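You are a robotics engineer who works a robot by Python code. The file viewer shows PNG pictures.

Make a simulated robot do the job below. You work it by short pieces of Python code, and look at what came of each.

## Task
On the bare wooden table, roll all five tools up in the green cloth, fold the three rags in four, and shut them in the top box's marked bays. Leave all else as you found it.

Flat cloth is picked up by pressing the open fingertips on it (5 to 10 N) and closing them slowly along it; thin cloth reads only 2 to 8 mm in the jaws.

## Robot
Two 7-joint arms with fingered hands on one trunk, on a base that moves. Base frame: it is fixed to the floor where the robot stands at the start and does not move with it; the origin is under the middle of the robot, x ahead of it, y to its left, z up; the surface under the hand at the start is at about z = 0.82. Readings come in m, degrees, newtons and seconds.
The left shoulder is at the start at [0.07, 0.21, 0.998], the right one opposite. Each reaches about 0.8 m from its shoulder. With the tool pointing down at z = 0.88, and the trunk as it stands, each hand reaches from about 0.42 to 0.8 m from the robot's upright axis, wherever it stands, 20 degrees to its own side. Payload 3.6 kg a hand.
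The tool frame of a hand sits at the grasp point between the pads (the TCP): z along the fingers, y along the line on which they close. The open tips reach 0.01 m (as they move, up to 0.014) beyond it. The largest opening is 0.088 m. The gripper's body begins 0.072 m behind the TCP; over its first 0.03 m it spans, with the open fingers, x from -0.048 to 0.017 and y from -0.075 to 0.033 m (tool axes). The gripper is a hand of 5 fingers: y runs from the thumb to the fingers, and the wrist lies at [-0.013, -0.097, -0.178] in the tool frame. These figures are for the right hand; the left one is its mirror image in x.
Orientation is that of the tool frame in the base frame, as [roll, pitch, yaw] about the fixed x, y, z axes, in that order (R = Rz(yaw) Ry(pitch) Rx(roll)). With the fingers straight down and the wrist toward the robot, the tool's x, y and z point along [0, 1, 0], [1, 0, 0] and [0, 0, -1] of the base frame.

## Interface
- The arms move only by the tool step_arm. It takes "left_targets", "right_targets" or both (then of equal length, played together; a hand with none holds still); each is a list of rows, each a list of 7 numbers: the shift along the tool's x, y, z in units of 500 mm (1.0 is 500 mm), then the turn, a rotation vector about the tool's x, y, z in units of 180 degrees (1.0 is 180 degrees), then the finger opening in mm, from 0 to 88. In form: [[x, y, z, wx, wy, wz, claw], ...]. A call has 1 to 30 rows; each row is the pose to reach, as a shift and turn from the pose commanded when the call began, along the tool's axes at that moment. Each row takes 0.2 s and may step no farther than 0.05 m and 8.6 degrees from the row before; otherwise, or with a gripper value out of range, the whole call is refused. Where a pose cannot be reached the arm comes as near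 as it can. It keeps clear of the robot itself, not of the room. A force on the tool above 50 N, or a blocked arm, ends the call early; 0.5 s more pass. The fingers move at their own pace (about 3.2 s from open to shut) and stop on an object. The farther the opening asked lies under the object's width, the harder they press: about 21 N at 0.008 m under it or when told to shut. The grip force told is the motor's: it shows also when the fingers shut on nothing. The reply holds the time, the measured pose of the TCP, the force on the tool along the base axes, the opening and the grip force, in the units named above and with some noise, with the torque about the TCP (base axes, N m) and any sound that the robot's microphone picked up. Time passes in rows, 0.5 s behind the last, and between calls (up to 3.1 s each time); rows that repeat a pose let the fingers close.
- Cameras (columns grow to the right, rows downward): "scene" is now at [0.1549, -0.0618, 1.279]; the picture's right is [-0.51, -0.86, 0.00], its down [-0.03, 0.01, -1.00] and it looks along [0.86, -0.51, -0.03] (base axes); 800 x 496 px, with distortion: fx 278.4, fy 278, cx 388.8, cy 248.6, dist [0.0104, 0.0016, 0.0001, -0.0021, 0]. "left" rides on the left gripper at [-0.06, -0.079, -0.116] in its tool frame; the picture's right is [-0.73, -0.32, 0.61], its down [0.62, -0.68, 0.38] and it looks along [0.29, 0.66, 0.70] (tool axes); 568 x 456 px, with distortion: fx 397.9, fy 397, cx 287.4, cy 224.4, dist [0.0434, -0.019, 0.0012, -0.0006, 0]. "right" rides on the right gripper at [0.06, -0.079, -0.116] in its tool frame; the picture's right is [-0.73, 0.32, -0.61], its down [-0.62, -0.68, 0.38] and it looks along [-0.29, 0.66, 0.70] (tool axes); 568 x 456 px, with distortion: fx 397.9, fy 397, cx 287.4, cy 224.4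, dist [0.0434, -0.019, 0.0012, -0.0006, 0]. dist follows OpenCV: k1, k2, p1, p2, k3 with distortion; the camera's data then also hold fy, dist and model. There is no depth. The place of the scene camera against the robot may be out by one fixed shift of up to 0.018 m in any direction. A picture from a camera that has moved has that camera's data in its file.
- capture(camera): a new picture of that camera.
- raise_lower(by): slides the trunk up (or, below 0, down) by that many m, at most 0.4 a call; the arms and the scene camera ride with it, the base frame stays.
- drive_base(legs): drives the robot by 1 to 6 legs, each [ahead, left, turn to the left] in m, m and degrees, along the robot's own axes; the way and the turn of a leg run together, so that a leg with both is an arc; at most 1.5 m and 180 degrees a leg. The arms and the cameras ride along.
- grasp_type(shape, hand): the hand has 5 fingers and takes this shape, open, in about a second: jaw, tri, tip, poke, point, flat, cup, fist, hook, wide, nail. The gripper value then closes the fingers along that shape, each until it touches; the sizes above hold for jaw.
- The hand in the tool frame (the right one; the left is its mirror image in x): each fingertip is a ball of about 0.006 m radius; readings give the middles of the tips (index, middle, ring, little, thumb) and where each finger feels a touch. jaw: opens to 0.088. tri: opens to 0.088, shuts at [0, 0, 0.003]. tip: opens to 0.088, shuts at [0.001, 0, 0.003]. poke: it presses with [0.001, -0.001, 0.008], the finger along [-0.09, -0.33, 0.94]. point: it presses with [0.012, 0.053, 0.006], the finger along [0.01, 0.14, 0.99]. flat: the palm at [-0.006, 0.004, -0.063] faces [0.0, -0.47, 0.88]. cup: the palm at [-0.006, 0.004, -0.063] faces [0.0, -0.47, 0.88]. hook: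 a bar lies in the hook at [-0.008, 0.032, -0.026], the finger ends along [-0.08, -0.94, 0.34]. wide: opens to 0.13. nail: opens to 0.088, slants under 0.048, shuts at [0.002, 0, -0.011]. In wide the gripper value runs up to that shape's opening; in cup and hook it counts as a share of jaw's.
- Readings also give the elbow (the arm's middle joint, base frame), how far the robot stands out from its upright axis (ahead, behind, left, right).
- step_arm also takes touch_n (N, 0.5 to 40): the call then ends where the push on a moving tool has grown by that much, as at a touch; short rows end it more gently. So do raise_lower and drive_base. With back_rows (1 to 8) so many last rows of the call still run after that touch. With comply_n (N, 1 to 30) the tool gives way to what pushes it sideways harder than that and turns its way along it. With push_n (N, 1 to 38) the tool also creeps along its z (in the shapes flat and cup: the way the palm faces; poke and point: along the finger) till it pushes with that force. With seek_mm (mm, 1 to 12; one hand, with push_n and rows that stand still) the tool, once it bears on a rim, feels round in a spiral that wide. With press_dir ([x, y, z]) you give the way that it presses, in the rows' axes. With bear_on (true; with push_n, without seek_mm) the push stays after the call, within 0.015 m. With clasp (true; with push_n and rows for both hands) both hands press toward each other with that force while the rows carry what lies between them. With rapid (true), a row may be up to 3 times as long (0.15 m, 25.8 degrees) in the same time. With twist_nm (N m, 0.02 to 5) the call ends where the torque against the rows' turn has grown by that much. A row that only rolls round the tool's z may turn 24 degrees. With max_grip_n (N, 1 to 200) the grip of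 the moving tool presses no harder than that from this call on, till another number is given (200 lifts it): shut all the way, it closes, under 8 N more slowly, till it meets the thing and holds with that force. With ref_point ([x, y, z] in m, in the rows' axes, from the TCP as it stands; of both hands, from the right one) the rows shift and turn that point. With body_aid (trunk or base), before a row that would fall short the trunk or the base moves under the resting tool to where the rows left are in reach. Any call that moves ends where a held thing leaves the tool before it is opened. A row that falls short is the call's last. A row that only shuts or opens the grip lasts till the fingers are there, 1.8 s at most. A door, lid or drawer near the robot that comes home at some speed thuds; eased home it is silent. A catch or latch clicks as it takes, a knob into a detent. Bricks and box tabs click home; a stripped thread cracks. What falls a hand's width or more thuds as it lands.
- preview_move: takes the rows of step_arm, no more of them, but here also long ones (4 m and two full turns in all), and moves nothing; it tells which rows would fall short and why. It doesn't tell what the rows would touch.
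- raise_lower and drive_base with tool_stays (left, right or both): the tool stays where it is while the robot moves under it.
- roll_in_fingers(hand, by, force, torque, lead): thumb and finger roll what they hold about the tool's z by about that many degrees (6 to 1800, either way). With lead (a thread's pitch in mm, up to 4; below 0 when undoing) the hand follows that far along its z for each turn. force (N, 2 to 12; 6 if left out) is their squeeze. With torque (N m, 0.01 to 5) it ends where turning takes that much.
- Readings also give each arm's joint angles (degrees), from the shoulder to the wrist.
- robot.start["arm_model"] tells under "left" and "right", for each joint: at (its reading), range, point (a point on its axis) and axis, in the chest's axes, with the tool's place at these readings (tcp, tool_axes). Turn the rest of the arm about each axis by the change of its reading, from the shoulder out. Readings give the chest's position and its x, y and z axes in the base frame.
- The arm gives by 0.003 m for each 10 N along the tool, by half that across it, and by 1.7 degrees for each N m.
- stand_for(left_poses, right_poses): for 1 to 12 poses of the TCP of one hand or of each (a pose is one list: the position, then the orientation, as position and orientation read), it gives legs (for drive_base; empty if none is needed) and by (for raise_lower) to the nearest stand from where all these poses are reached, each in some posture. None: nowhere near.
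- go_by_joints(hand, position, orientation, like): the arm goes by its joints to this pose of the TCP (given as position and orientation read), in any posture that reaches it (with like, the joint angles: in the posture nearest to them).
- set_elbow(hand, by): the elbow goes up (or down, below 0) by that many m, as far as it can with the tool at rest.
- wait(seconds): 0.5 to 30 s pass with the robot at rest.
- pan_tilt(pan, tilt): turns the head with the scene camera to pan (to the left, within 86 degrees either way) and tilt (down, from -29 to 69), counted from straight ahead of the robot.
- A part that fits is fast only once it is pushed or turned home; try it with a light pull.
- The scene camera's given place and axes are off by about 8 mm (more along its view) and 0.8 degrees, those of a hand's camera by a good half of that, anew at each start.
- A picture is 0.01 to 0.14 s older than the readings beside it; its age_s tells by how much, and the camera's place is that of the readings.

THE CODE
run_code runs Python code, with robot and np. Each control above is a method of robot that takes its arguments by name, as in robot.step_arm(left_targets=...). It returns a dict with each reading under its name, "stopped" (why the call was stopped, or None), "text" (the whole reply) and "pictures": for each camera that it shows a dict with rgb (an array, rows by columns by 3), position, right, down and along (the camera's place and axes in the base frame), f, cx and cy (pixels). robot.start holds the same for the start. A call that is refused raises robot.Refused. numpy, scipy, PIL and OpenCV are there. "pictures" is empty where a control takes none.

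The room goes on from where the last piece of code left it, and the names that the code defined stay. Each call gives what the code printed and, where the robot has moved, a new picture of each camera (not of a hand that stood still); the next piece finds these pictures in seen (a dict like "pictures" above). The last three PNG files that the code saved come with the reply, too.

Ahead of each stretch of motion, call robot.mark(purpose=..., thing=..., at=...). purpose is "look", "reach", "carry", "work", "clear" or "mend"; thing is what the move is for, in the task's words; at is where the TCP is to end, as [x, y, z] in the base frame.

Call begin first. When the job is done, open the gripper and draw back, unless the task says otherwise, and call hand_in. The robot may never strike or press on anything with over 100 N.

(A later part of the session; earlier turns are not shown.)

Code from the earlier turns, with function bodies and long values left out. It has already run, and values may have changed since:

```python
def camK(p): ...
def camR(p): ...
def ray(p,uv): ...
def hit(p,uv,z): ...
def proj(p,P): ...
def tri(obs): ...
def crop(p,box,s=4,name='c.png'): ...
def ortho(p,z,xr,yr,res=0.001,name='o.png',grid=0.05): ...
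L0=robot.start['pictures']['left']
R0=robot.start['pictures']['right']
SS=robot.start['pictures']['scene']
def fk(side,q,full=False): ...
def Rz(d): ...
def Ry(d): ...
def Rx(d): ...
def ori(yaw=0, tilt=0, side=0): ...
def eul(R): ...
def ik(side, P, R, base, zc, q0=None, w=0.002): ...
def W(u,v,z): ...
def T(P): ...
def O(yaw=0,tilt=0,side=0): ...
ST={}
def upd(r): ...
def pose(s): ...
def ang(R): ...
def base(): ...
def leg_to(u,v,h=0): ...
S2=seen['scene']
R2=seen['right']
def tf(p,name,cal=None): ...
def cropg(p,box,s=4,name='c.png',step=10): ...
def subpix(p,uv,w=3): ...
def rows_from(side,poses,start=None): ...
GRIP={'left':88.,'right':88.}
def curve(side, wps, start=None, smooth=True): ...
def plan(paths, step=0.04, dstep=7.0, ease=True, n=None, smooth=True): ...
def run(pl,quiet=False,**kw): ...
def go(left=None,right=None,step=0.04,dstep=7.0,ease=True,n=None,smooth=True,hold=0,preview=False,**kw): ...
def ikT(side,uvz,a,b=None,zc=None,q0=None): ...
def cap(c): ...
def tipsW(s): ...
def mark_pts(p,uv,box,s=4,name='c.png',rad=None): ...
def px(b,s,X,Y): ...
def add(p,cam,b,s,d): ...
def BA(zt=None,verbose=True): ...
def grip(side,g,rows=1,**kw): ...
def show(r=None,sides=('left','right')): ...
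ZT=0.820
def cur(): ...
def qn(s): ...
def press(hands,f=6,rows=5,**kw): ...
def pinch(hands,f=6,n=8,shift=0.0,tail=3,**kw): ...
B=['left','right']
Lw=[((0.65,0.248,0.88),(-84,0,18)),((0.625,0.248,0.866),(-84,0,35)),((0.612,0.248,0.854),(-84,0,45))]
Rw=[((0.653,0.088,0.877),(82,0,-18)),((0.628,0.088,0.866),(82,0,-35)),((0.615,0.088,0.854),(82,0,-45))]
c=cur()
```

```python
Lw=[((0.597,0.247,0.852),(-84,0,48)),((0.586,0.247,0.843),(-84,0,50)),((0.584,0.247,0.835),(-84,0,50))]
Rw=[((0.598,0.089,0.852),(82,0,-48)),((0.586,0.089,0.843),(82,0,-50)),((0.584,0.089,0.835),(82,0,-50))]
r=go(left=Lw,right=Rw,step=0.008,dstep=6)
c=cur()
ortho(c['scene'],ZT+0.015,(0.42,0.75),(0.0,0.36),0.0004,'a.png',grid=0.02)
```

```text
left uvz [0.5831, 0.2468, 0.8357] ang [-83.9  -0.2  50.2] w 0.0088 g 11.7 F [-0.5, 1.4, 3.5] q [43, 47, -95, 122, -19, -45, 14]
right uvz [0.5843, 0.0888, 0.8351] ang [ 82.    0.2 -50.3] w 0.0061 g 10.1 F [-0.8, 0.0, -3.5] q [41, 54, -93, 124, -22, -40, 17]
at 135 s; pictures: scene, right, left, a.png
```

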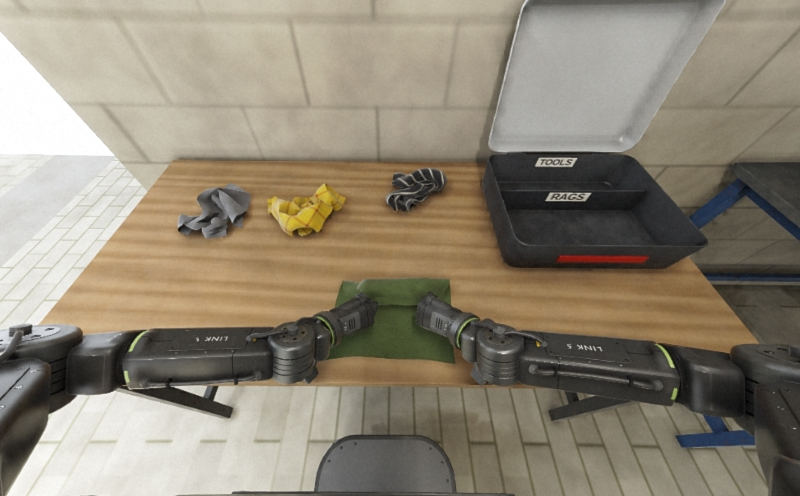

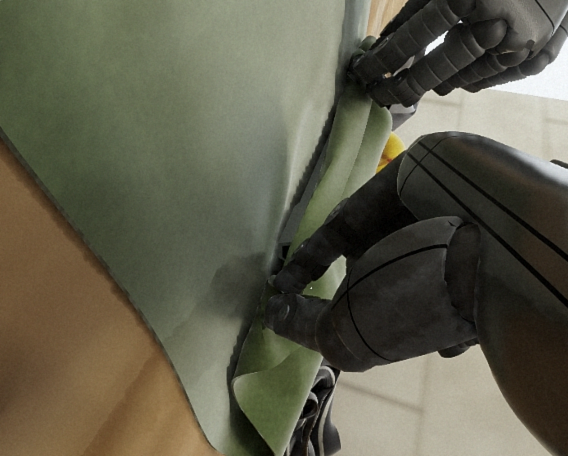

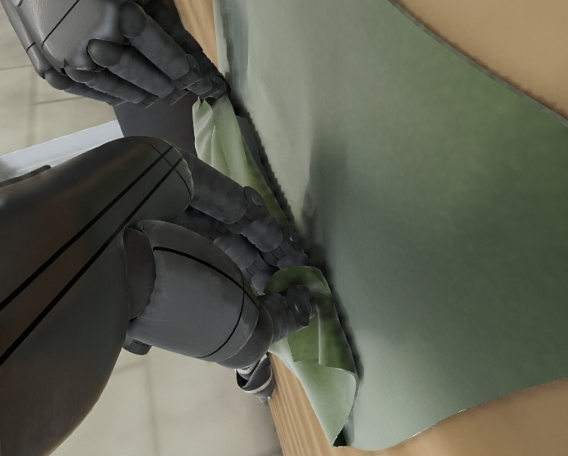

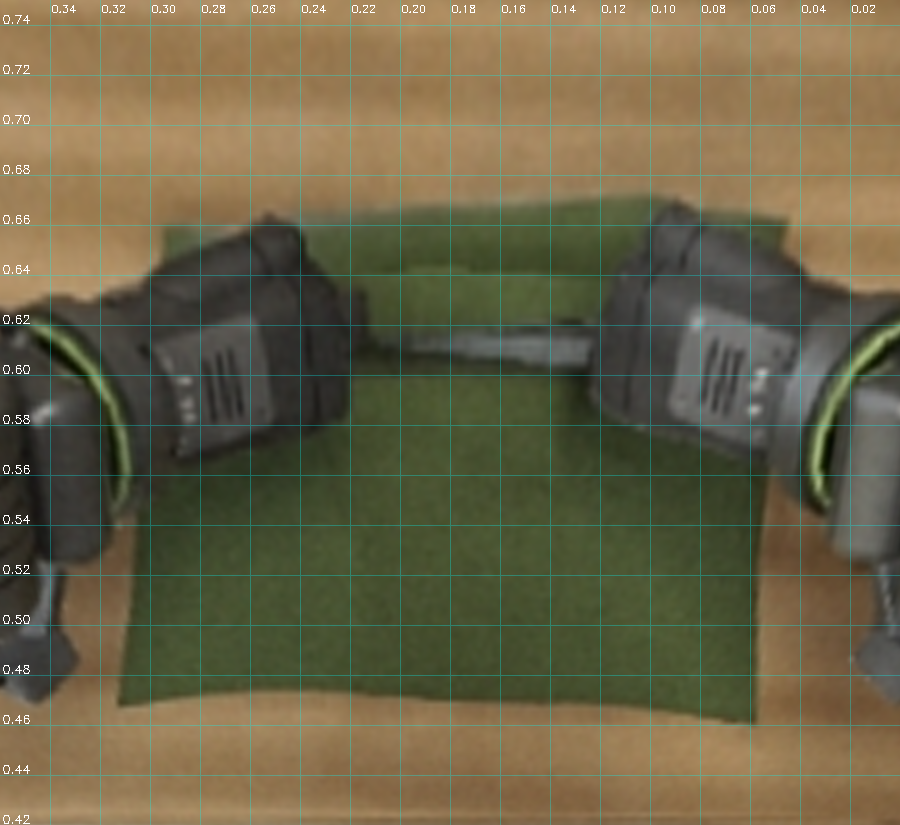

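```python
def cur(*names):
    names=names or ('scene','left','right')
    return {k:tf(cap(k),k) for k in names}
robot.mark(purpose="clear", thing="green cloth (first flap)", at=W(0.53,0.29,0.89).tolist())
r=go(left=[((0.583,0.252,0.836),None,26)],right=[((0.584,0.084,0.836),None,26)],n=3,hold=3)
r=go(left=[((0.565,0.26,0.85),(-84,0,46),30),((0.53,0.30,0.895),(-84,0,20),32)],right=[((0.566,0.076,0.85),(82,0,-46),30),((0.53,0.045,0.895),(84,0,-20),32)],step=0.025)
c=cur()
ortho(c['scene'],ZT+0.015,(0.42,0.75),(0.0,0.36),0.0004,'a.png',grid=0.02)
```

```text
left uvz [0.583, 0.2525, 0.8353] ang [-83.9  -0.2  50.2] w 0.0262 g 0.0 F [-0.9, 1.7, 1.7] q [43, 48, -95, 122, -19, -44, 14]
right uvz [0.5837, 0.0834, 0.8359] ang [ 82.1  -0.  -50.3] w 0.0255 g 0.1 F [-0.8, -1.0, -4.1] q [41, 55, -93, 124, -22, -40, 17]
   {'left_mean force': [-1.27, 1.75, 1.72], 'right_mean force': [-0.76, -1.11, -4.0]}
left uvz [0.5301, 0.2997, 0.8953] ang [-84.3  -0.1  19.9] w 0.0309 g 0.0 F [-0.6, 0.7, 0.6] q [68, 63, -102, 136, 40, -38, -2]
right uvz [0.5301, 0.045, 0.8952] ang [ 84.1  -0.3 -20. ] w 0.0308 g 0.1 F [-0.1, -0.3, -2.4] q [72, 69, -106, 135, 45, -33, -9]
at 138 s; pictures: scene, right, left, a.png
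```

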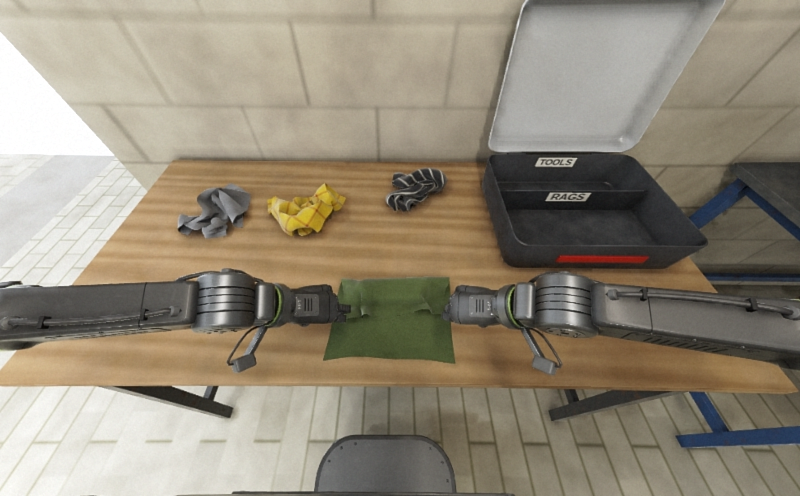

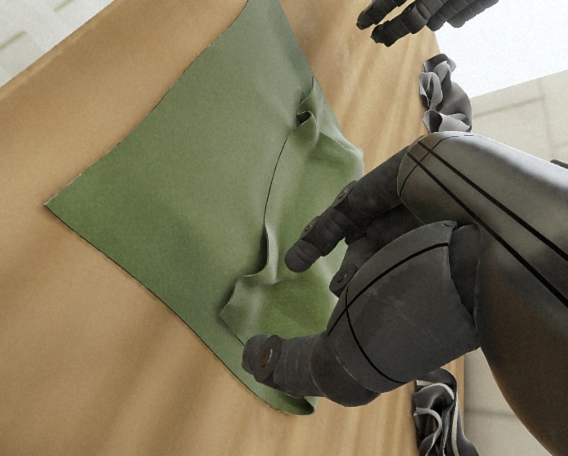

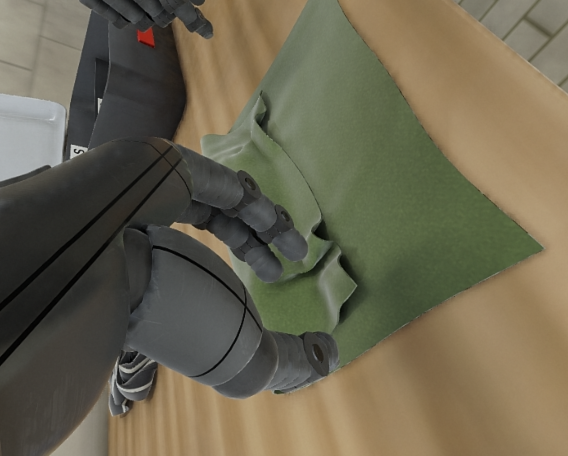

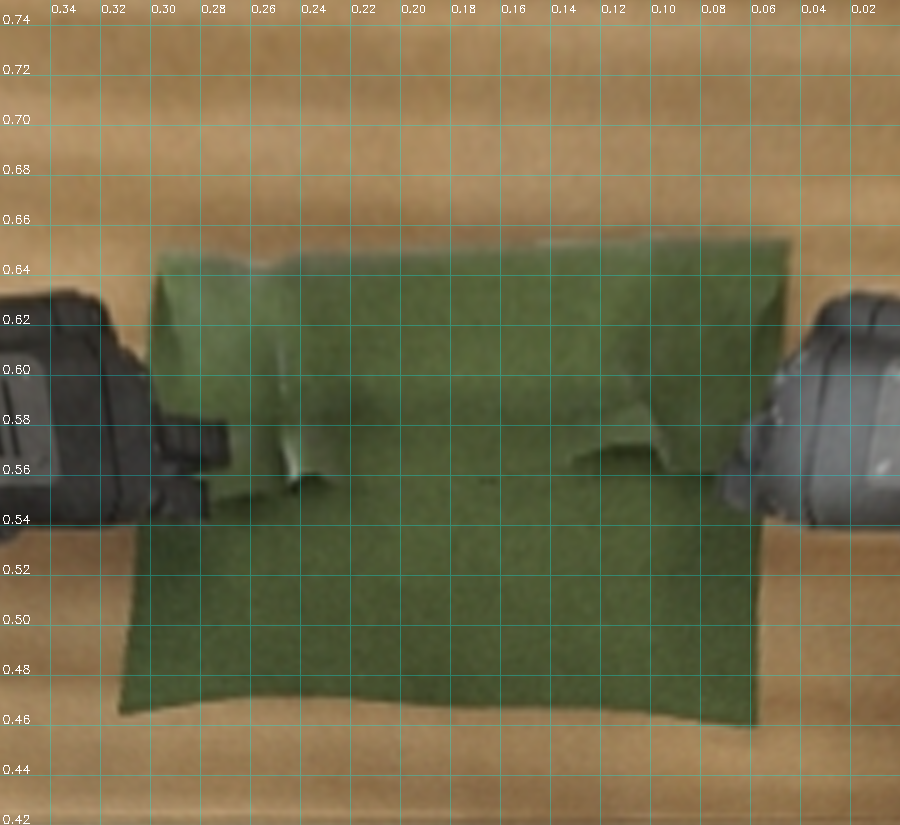

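```python
ortho(c['left'],ZT+0.003,(0.44,0.66),(0.1,0.34),0.0004,'a.png',grid=0.01)
ortho(c['right'],ZT+0.003,(0.44,0.66),(0.02,0.26),0.0004,'b.png',grid=0.01)
for P,a in (((0.485,0.28,0.83),0),((0.56,0.27,0.93),-10),((0.68,0.27,0.845),-25),((0.68,0.27,0.845),-15)):
    print(ikT('left',P,(-85,0,a),q0=qn('left')), ikT('right',(P[0],0.37-P[1],P[2]),(85,0,-a),q0=qn('right')))
```

```text
(array([  65.,   54., -107.,  124.,   63.,  -32.,  -12.]), np.float64(0.0), np.float64(0.0), array([0.408, 0.633, 1.128])) (array([  68.,   56., -111.,  124.,   64.,  -30.,  -13.]), np.float64(0.0), np.float64(0.0), array([ 0.408, -0.258,  1.137]))
(array([ 68.,  50., -85., 112.,  98., -55., -28.]), np.float64(0.0), np.float64(0.0), array([0.434, 0.615, 1.14 ])) (array([ 72.,  51., -90., 113., 101., -52., -30.]), np.float64(0.0), np.float64(0.0), array([ 0.434, -0.242,  1.154]))
(array([ 58.,  19., -67.,  48., 105., -80., -59.]), np.float64(0.0), np.float64(0.0), array([0.489, 0.476, 1.073])) (array([ 60.,  21., -71.,  49., 109., -79., -60.]), np.float64(0.0), np.float64(0.0), array([ 0.491, -0.105,  1.08 ]))
(array([ 58.,  27., -71.,  64., 102., -69., -56.]), np.float64(0.0), np.float64(0.0), array([0.476, 0.513, 1.075])) (array([ 60.,  28., -76.,  64., 107., -67., -57.]), np.float64(0.0), np.float64(0.0), array([ 0.479, -0.141,  1.085]))
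at 138 s; pictures: a.png, b.png
```

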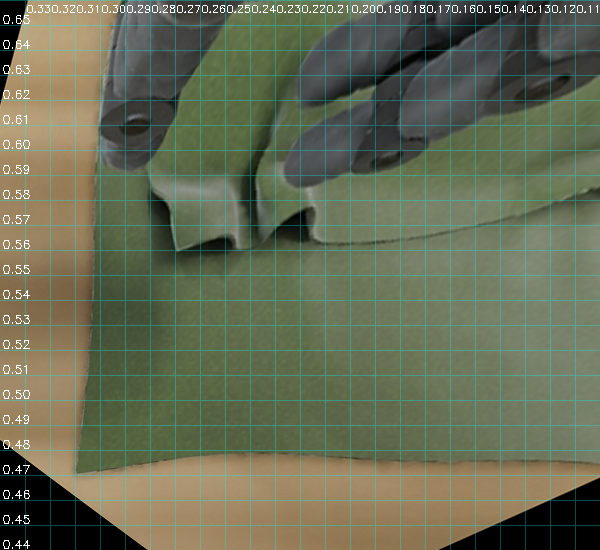

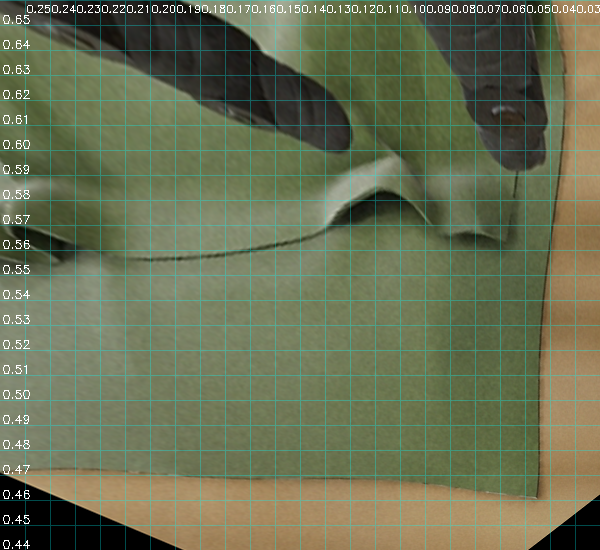

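```python
robot.mark(purpose="reach", thing="green cloth (near edge)", at=W(0.491,0.278,0.83).tolist())
r=upd(robot.grasp_type(shape='tri',hand='right')); GRIP['right']=86
r=go(left=[((0.50,0.283,0.875),(-86,0,6),30),((0.491,0.278,0.85),(-88,0,0),30),((0.491,0.278,0.833),None,30)],right=[((0.495,0.075,0.875),(86,0,-6),30),((0.48,0.087,0.85),(88,0,0),30),((0.48,0.087,0.833),None,30)],n=11)
r=press(B,6,4)
r=pinch(B,6,n=8,shift=0.008,max_grip_n=12)
for s in B: print(ST[s+'_fingertips'])
```

```text
left uvz [0.4915, 0.278, 0.8327] ang [-87.9   0.3   0.2] w 0.0303 g 0.1 F [-0.1, 0.3, 0.3] q [69, 54, -110, 123, 67, -31, -16]
right uvz [0.4798, 0.0878, 0.8335] ang [87.9  0.1  0.2] w 0.0303 g 0.0 F [0.6, 0.3, 0.2] q [71, 56, -114, 125, 67, -30, -16]
left uvz [0.4913, 0.2781, 0.8309] ang [-87.9   0.2   0.3] w 0.0308 g 0.1 F [0.4, 0.7, 7.6] q [69, 53, -110, 123, 67, -31, -16]
right uvz [0.4798, 0.0876, 0.83] ang [87.9  0.1  0.1] w 0.0306 g 0.1 F [0.8, 0.2, 7.8] q [70, 56, -114, 124, 67, -29, -17]
   {'left_mean force': [0.2, 0.5, 3.43], 'right_mean force': [0.68, 0.42, 1.93]}
left uvz [0.492, 0.2694, 0.8301] ang [-87.9   0.5   0.2] w 0.0044 g 11.8 F [1.0, 1.2, 7.6] q [68, 52, -110, 122, 66, -31, -15]
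right uvz [0.48, 0.0957, 0.829] ang [87.8  0.3  0.2] w 0.0037 g 11.9 F [2.1, -0.7, 7.4] q [70, 54, -113, 124, 65, -30, -15]
   {'left_mean force': [0.64, 1.11, 6.62], 'right_mean force': [1.41, -0.75, 6.38]}
[[-0.0083, 0.007, 0.0029], [0.0072, 0.0054, 0.0032], [0.0203, -0.0043, -0.0544], [0.0313, -0.0055, -0.0593], [-0.0005, -0.0041, 0.0011]]
[[0.007, 0.0065, 0.0027], [-0.0082, 0.002, 0.001], [-0.0203, -0.0036, -0.0556], [-0.0312, -0.0051, -0.0589], [-0.0002, -0.0006, 0.0]]
at 147 s; pictures: scene, right, left
```

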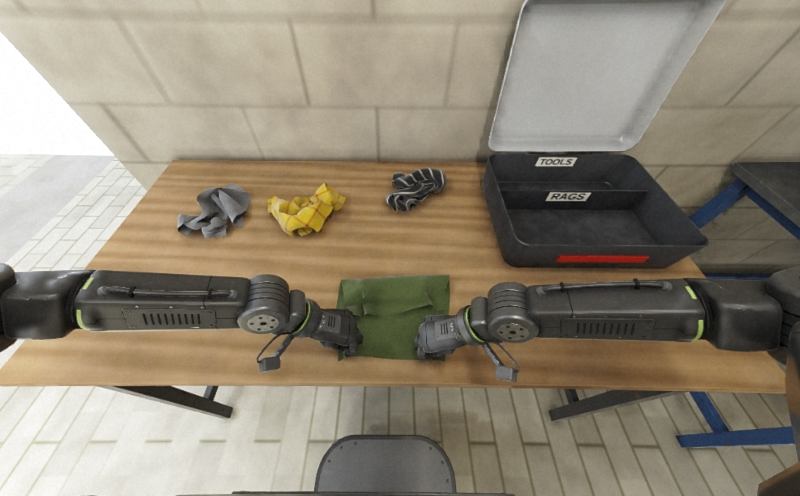

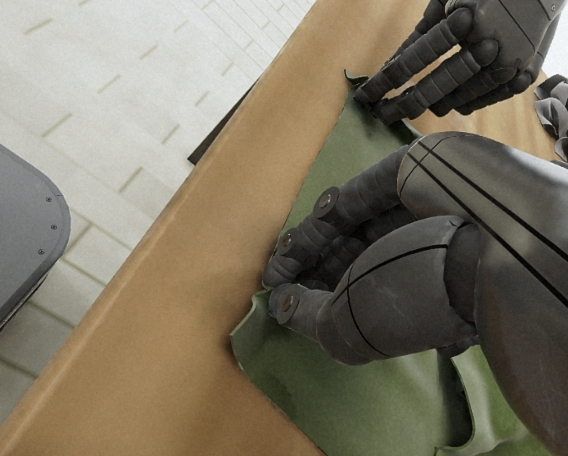

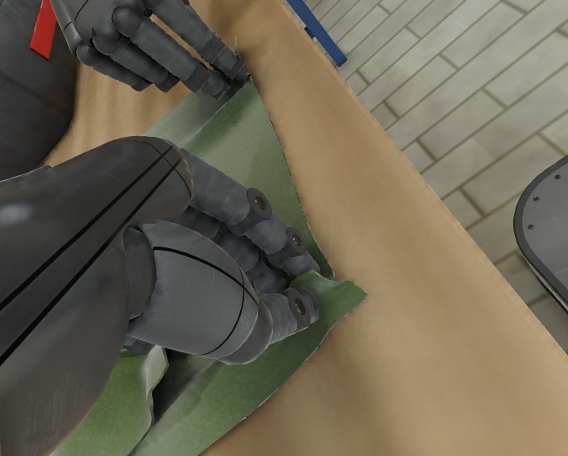

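```python
robot.mark(purpose="work", thing="green cloth (wrap round the tools)", at=W(0.675,0.269,0.848).tolist())
Lw=[((0.496,0.269,0.848),),((0.52,0.269,0.885),(-88,0,-2)),((0.565,0.268,0.915),(-87,0,-6)),((0.61,0.268,0.918),(-86,0,-10))]
Rw=[((0.484,0.096,0.848),),((0.51,0.096,0.888),(88,0,2)),((0.56,0.096,0.922),(87,0,6)),((0.61,0.096,0.927),(86,0,10))]
r=go(left=Lw,right=Rw,step=0.018)
```

```text
left uvz [0.6103, 0.2684, 0.9153] ang [-85.8  -0.5 -10.2] w 0.0041 g 12.0 F [-0.2, -0.3, -0.6] q [79, 44, -99, 100, 111, -50, -40]
right uvz [0.6102, 0.0963, 0.925] ang [86.2 -0.1  9.7] w 0.0027 g 11.8 F [0.5, 0.7, 0.7] q [81, 46, -100, 101, 113, -50, -42]
at 150 s; pictures: scene, right, left
```

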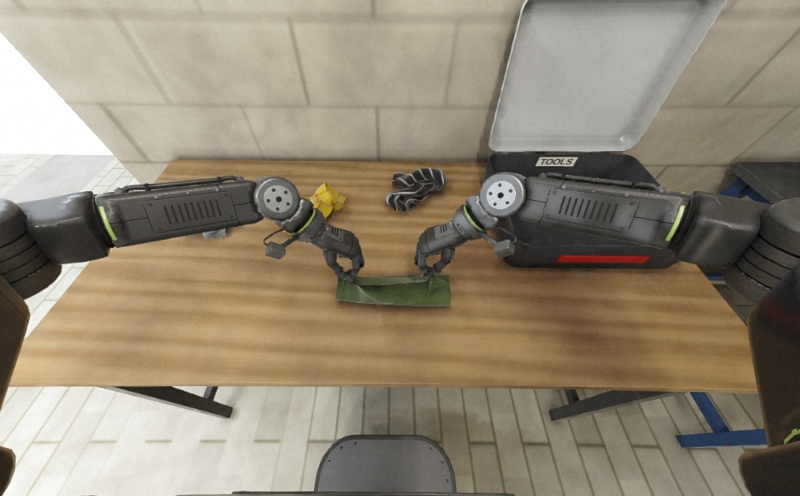

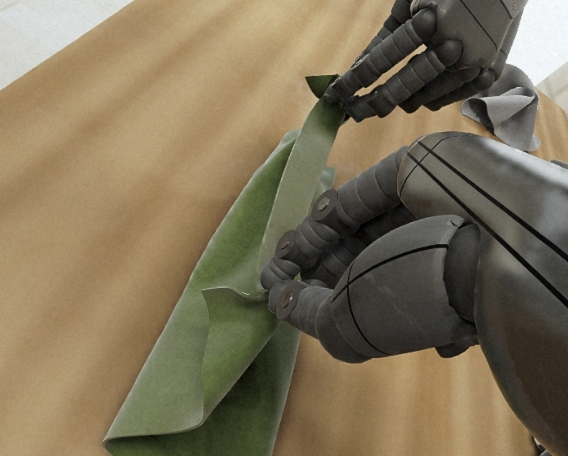

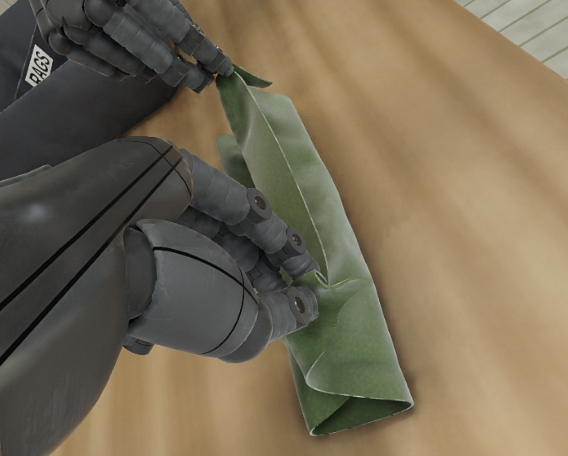

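```python
Lw=[((0.65,0.269,0.895),(-85,0,-14)),((0.676,0.27,0.865),(-84,0,-18)),((0.682,0.27,0.845),(-84,0,-20))]
Rw=[((0.655,0.095,0.90),(85,0,14)),((0.684,0.095,0.867),(84,0,18)),((0.69,0.095,0.845),(84,0,20))]
go(left=Lw,right=Rw,step=0.014,preview=True)
r=go(left=Lw,right=Rw,step=0.014)
c=cur()
ortho(c['scene'],ZT+0.015,(0.5,0.75),(0.0,0.36),0.0004,'a.png',grid=0.02)
```

```text
10 rows; every row is in reach
left fingertips at the last pose, as now bent (base frame): [[0.649, 0.319, 0.844], [0.663, 0.324, 0.84], [0.693, 0.34, 0.889], [0.703, 0.343, 0.889], [0.654, 0.331, 0.844]]
right fingertips at the last pose, as now bent (base frame): [[0.671, 0.161, 0.844], [0.686, 0.157, 0.841], [0.717, 0.15, 0.889], [0.728, 0.149, 0.889], [0.678, 0.156, 0.845]]
STOPPED: stopped in row 7 (right hand): the held thing left the tool; the commanded pose is now the measured one
left uvz [0.6702, 0.2699, 0.8731] ang [-84.   -0.2 -16.9] w 0.0041 g 12.4 F [0.1, -0.1, -0.3] q [72, 32, -94, 72, 121, -60, -54]
right uvz [0.678, 0.0952, 0.8764] ang [84.3  0.2 17.3] w 0.0 g 2.9 F [0.9, 0.8, 1.4] q [74, 32, -96, 70, 125, -60, -57]
at 152 s; pictures: scene, right, left, a.png
```

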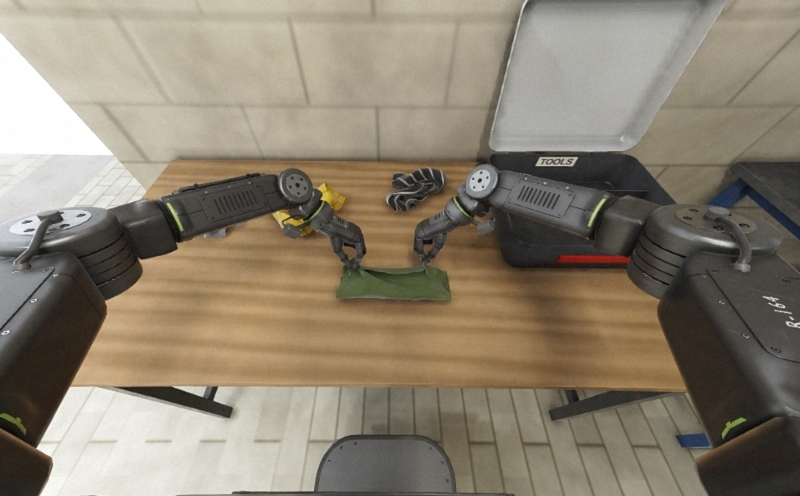

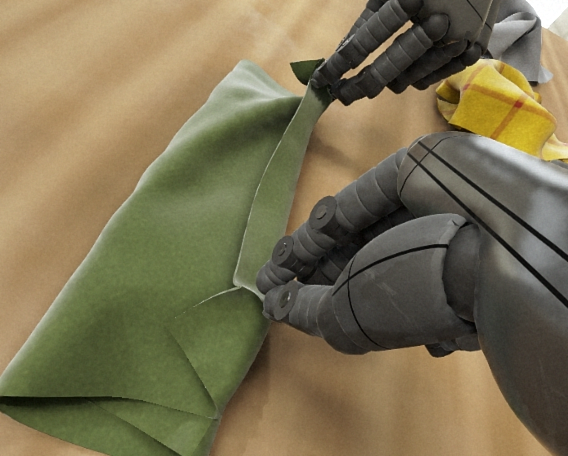

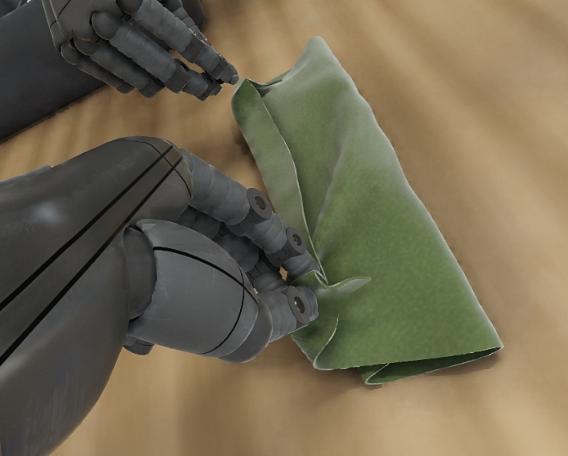

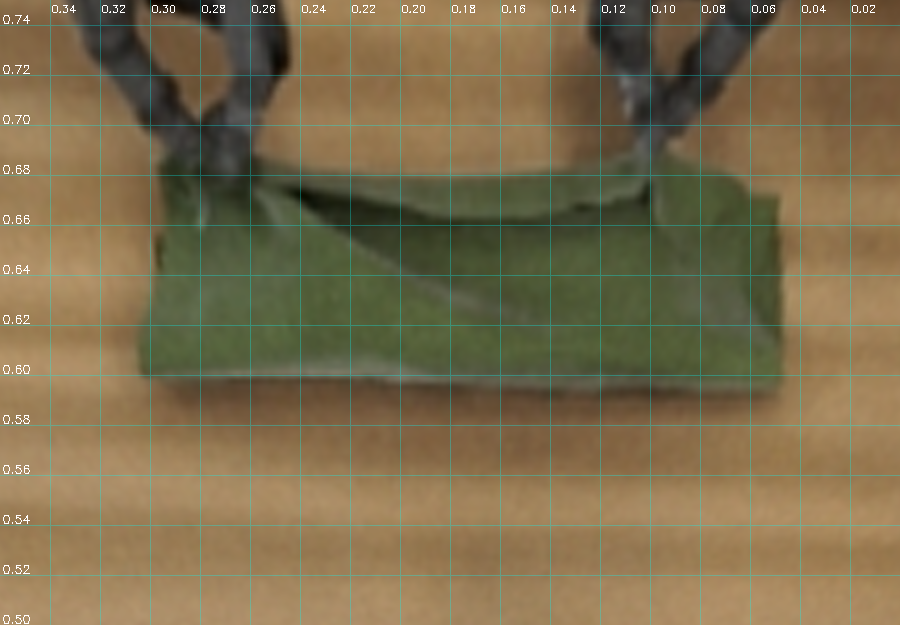

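```python
r=go(left=[((0.681,0.271,0.858),(-84,0,-20)),((0.684,0.272,0.845),(-84,0,-22))],step=0.01)
robot.mark(purpose="clear", thing="green cloth (free end)", at=W(0.70,0.29,0.89).tolist())
r=go(left=[((0.685,0.276,0.845),None,26)],n=3,hold=3)
r=go(left=[((0.70,0.28,0.858),(-84,0,-18),30),((0.69,0.29,0.905),(-75,0,-5),40)],right=[((0.68,0.09,0.89),None,14),((0.675,0.075,0.905),(75,0,5),40)],step=0.02)
c=cur()
ortho(c['scene'],ZT+0.015,(0.5,0.75),(0.0,0.36),0.0004,'a.png',grid=0.02)
```

```text
left uvz [0.6839, 0.272, 0.8451] ang [-84.1  -0.1 -22.1] w 0.0041 g 11.7 F [-0.4, -0.6, -0.6] q [68, 25, -92, 56, 125, -67, -61]
left uvz [0.6853, 0.276, 0.8447] ang [-84.1  -0.1 -22.1] w 0.026 g 0.1 F [-0.2, -0.4, -0.6] q [68, 25, -91, 55, 125, -68, -61]
   {'left_mean force': [-0.19, -0.49, -0.91]}
left uvz [0.6895, 0.2903, 0.9058] ang [-74.8   0.2  -4.8] w 0.0388 g 0.0 F [0.5, 0.0, -0.1] q [78, 41, -97, 88, 109, -45, -40]
right uvz [0.6751, 0.0754, 0.9052] ang [75.2  0.1  5.3] w 0.0384 g 0.1 F [1.0, 0.8, 0.0] q [80, 44, -101, 91, 111, -44, -41]
at 158 s; pictures: scene, right, left, a.png
```

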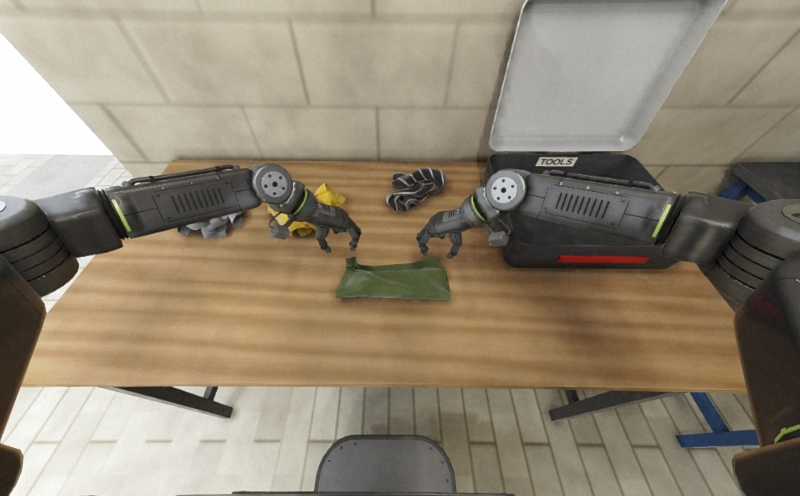

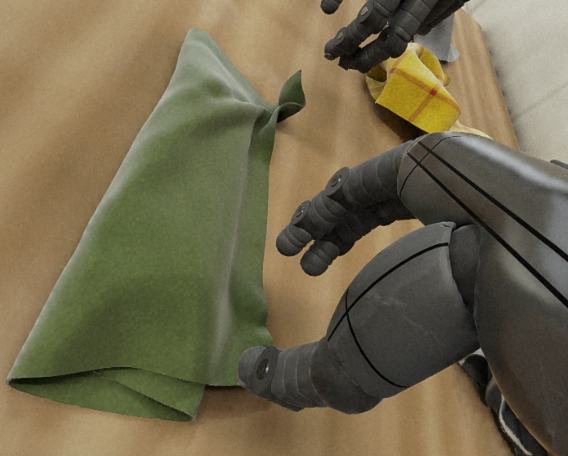

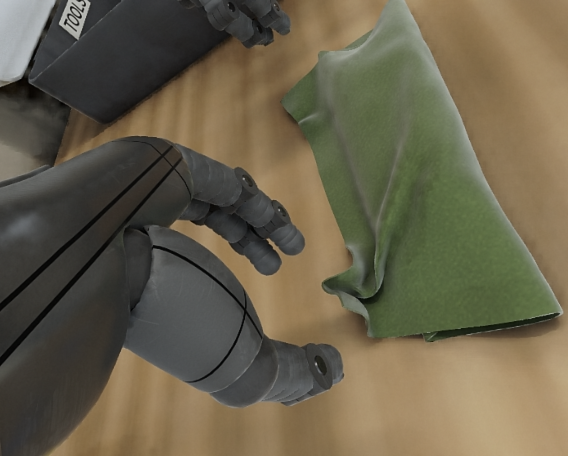

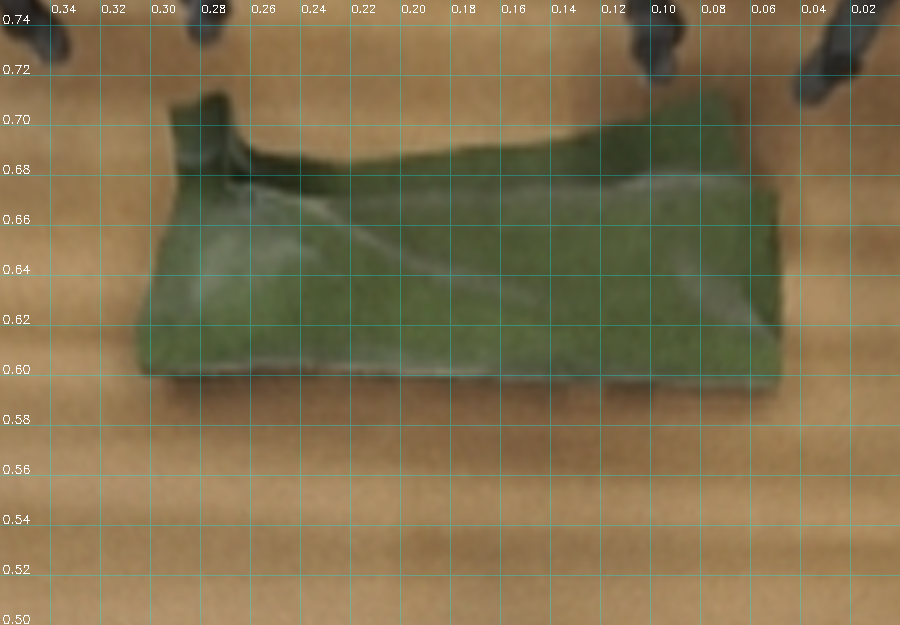

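```python
X=BA(zt=ZT,verbose=False)
print({k:np.round(v,3).tolist() for k,v in X.items() if k[0] in 'rts'})
s2=tf(S2,'scene');r2=tf(R2,'right');r0=tf(R0,'right');ss=tf(SS,'scene');l0=tf(L0,'left')
print('divider top left',tri([(r2,px((0,180),4,600,360)),(r0,px((0,0),3,361,85)),(ss,px((170,220),4,125,746))]))
print('divider bottom left',tri([(r2,px((0,180),4,555,417)),(r0,px((0,0),3,325,186))]))
print('divider top right',tri([(s2,px((470,130),6,1050,383)),(ss,px((170,220),4,765,562))]))
print('divider bottom right',tri([(s2,px((470,130),6,957,488)),(ss,px((170,220),4,760,650))]))
ortho(r2,0.925,(0.62,1.1),(-0.55,-0.05),0.0005,'a.png',grid=0.02)
ortho(s2,0.925,(0.62,1.1),(-0.55,-0.05),0.0005,'b.png',grid=0.02)
ortho(c['right'],ZT+0.02,(0.56,0.74),(0.02,0.34),0.0004,'c.png',grid=0.02)
```

```text
{'r1': [0.888, -0.249, 0.893], 'r2': [0.889, -0.36, 0.892], 'r3': [0.89, -0.361, 0.86], 'r4': [0.888, -0.249, 0.861], 's1': [0.684, -0.204, 0.883], 's2': [0.681, -0.403, 0.883], 's3': [0.683, -0.407, 0.858], 's4': [0.683, -0.204, 0.862], 't1': [1.013, -0.248, 0.916], 't2': [1.012, -0.36, 0.916], 't3': [1.014, -0.362, 0.884], 't4': [1.013, -0.249, 0.885]}
divider top left (array([ 0.892, -0.103,  0.896]), [[0.3, -0.2], [-0.9, -0.3], [0.5, -0.2]])
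divider bottom left (array([ 0.887, -0.109,  0.832]), [[0.0, 0.0], [-0.0, 0.0]])
divider top right (array([ 0.895, -0.512,  0.891]), [[0.5, -0.3], [-0.2, 0.4]])
divider bottom right (array([ 0.885, -0.504,  0.831]), [[-0.5, 0.4], [0.2, -0.6]])
at 158 s; pictures: a.png, b.png, c.png
```

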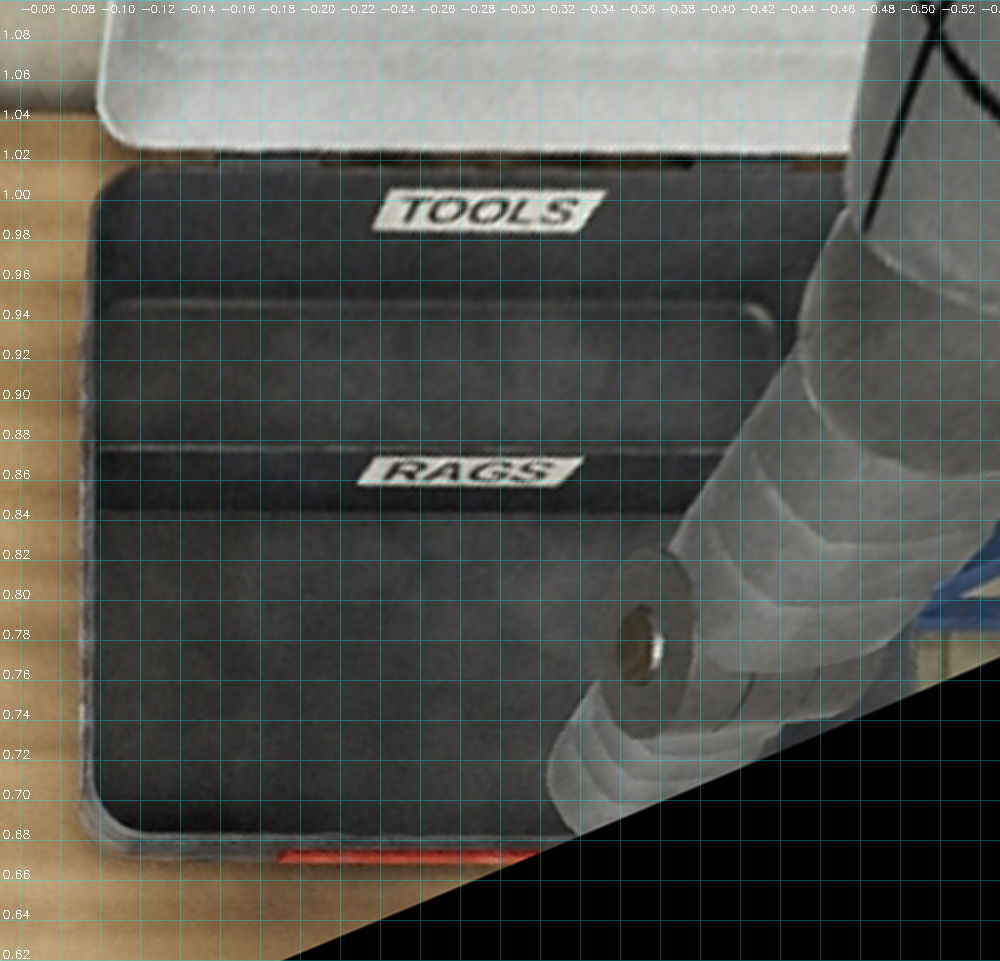

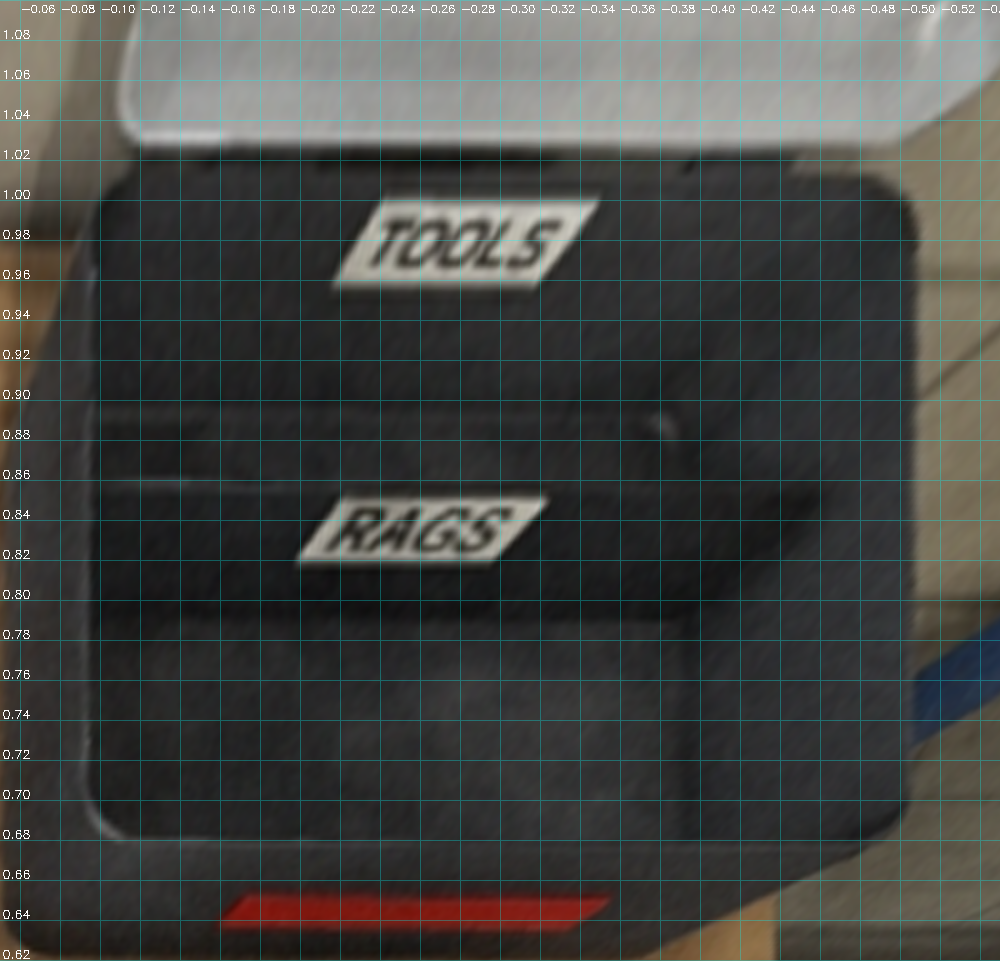

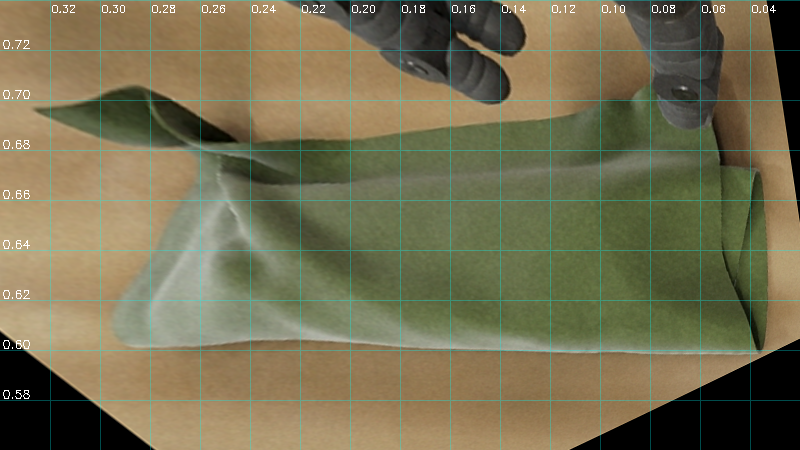

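```python
robot.mark(purpose="reach", thing="tool roll", at=W(0.641,0.182,0.83).tolist())
r=upd(robot.grasp_type(shape='jaw',hand='right')); GRIP['right']=88
Lw=[((0.68,0.36,0.94),(-50,0,0),40),((0.66,0.42,0.98),(-25,0,0),40),((0.65,0.44,1.0),(-15,0,0),40)]
Rw=[((0.66,0.13,0.915),(35,0,0),88),((0.643,0.18,0.895),(3,0,0),88),((0.642,0.182,0.86),(1,0,0),88)]
r=go(left=Lw,right=Rw,step=0.04)
c=cur('right')
ortho(c['right'],ZT+0.015,(0.56,0.74),(0.08,0.34),0.0004,'c.png',grid=0.02); print(T(tipsW('right')))
```

```text
left uvz [0.65, 0.4395, 1.0002] ang [-15.   -0.1   0.1] w 0.0389 g 0.0 F [-0.3, -0.1, 0.0] q [94, 72, -102, 124, 60, -54, 47]
right uvz [0.6429, 0.1816, 0.86] ang [ 0.7  0.1 -0.1] w 0.0835 g 0.2 F [0.3, 0.3, -0.1] q [80, 20, -113, 107, 33, -73, 105]
[[0.691 0.187 0.858]
 [0.693 0.173 0.857]
 [0.695 0.159 0.861]
 [0.69  0.146 0.876]
 [0.593 0.18  0.859]]
at 163 s; pictures: scene, right, left, c.png
```

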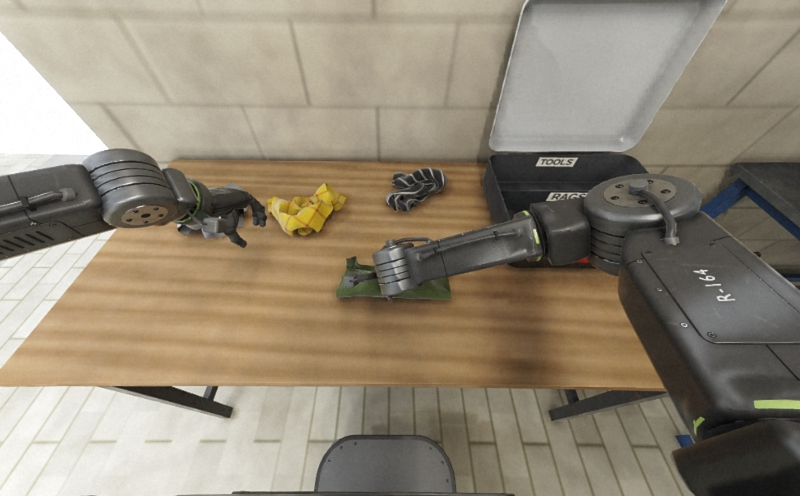

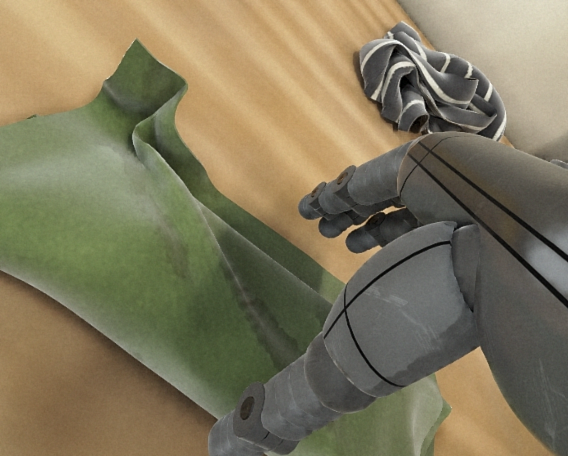

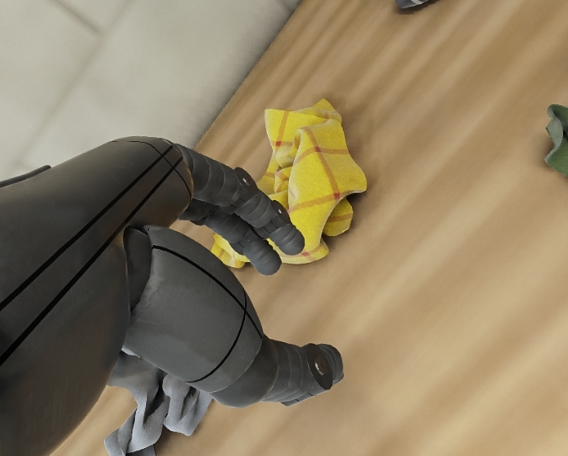

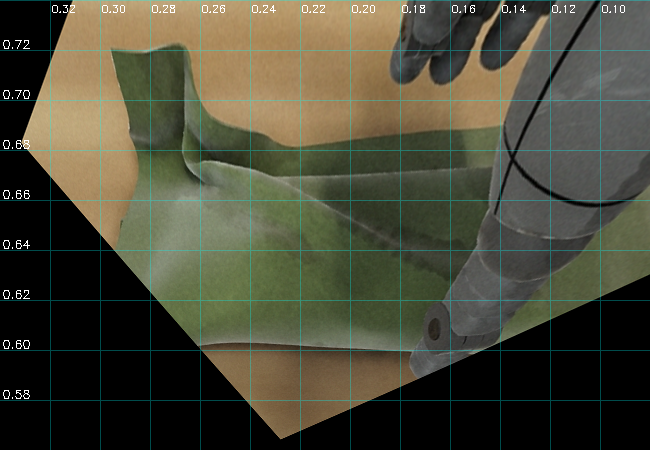

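```python
r=go(right=[((0.640,0.182,0.833),(1,3,0),88)],step=0.012)
r=upd(robot.step_arm(right_targets=[[0,0,0,0,0,0,float(g)] for g in np.r_[np.linspace(84,20,14),10,0,0,0]],max_grip_n=25)); GRIP['right']=0
show(r,('right',)); print(ST['right_fingertips'])
```

```text
right uvz [0.6397, 0.1823, 0.8333] ang [0.7 3.1 0.1] w 0.0835 g 0.0 F [0.2, 0.5, 0.0] q [76, 19, -115, 105, 26, -74, 108]
right uvz [0.6398, 0.1821, 0.8328] ang [0.8 3.2 0. ] w 0.0479 g 20.6 F [0.9, -0.2, -0.4] q [76, 19, -115, 105, 26, -74, 108]
   touch [None, None, None, None, [0.0032, -0.027, 0.0037]]
   {'right_mean force': [0.43, -0.05, -0.25]}
[[0.0031, 0.0328, 0.0033], [-0.0103, 0.0324, 0.0023], [-0.0228, 0.032, -0.0003], [-0.0353, 0.0305, -0.0118], [0.0042, -0.0306, 0.0034]]
at 169 s; pictures: scene, right
```

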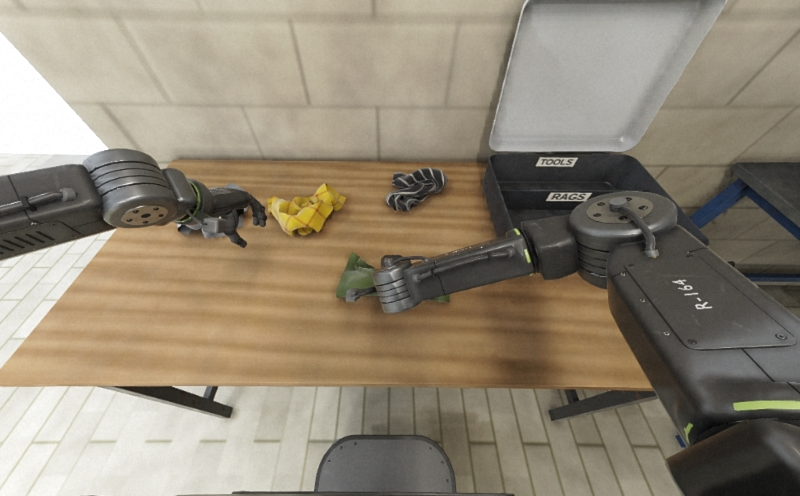

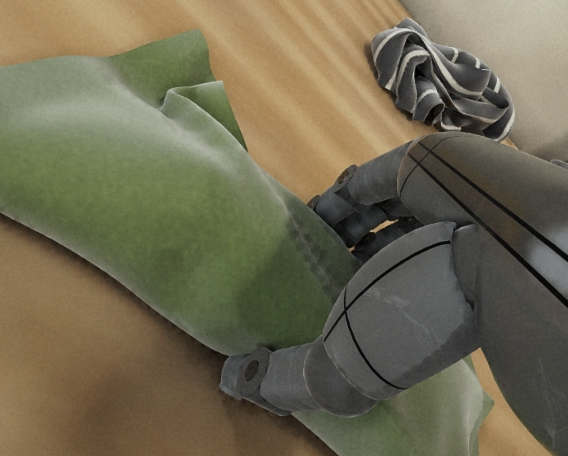

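```python
robot.mark(purpose="carry", thing="tool roll", at=W(0.952,-0.30,0.845).tolist())
r=go(right=[((0.64,0.182,0.868),)],step=0.007,hold=1)
print(ST['right_fingertips'],ST['right_wrist_torque'])
c=cur('left','scene')
crop(c['scene'],(310,230,480,330),6,'a.png')
```

```text
right uvz [0.6399, 0.1823, 0.8683] ang [0.7 3.1 0.1] w 0.0467 g 21.0 F [0.4, 0.3, -3.9] q [84, 19, -117, 110, 31, -74, 110]
   touch [[0.0035, 0.0278, 0.003], None, None, None, [0.0029, -0.0275, 0.0019]]
[[0.004, 0.0334, 0.0023], [-0.0102, 0.0322, 0.0029], [-0.0228, 0.032, -0.0003], [-0.0345, 0.0265, -0.0113], [0.0042, -0.0306, 0.0034]] [-0.01, 0.03, -0.02]
at 172 s; pictures: scene, right, a.png
```

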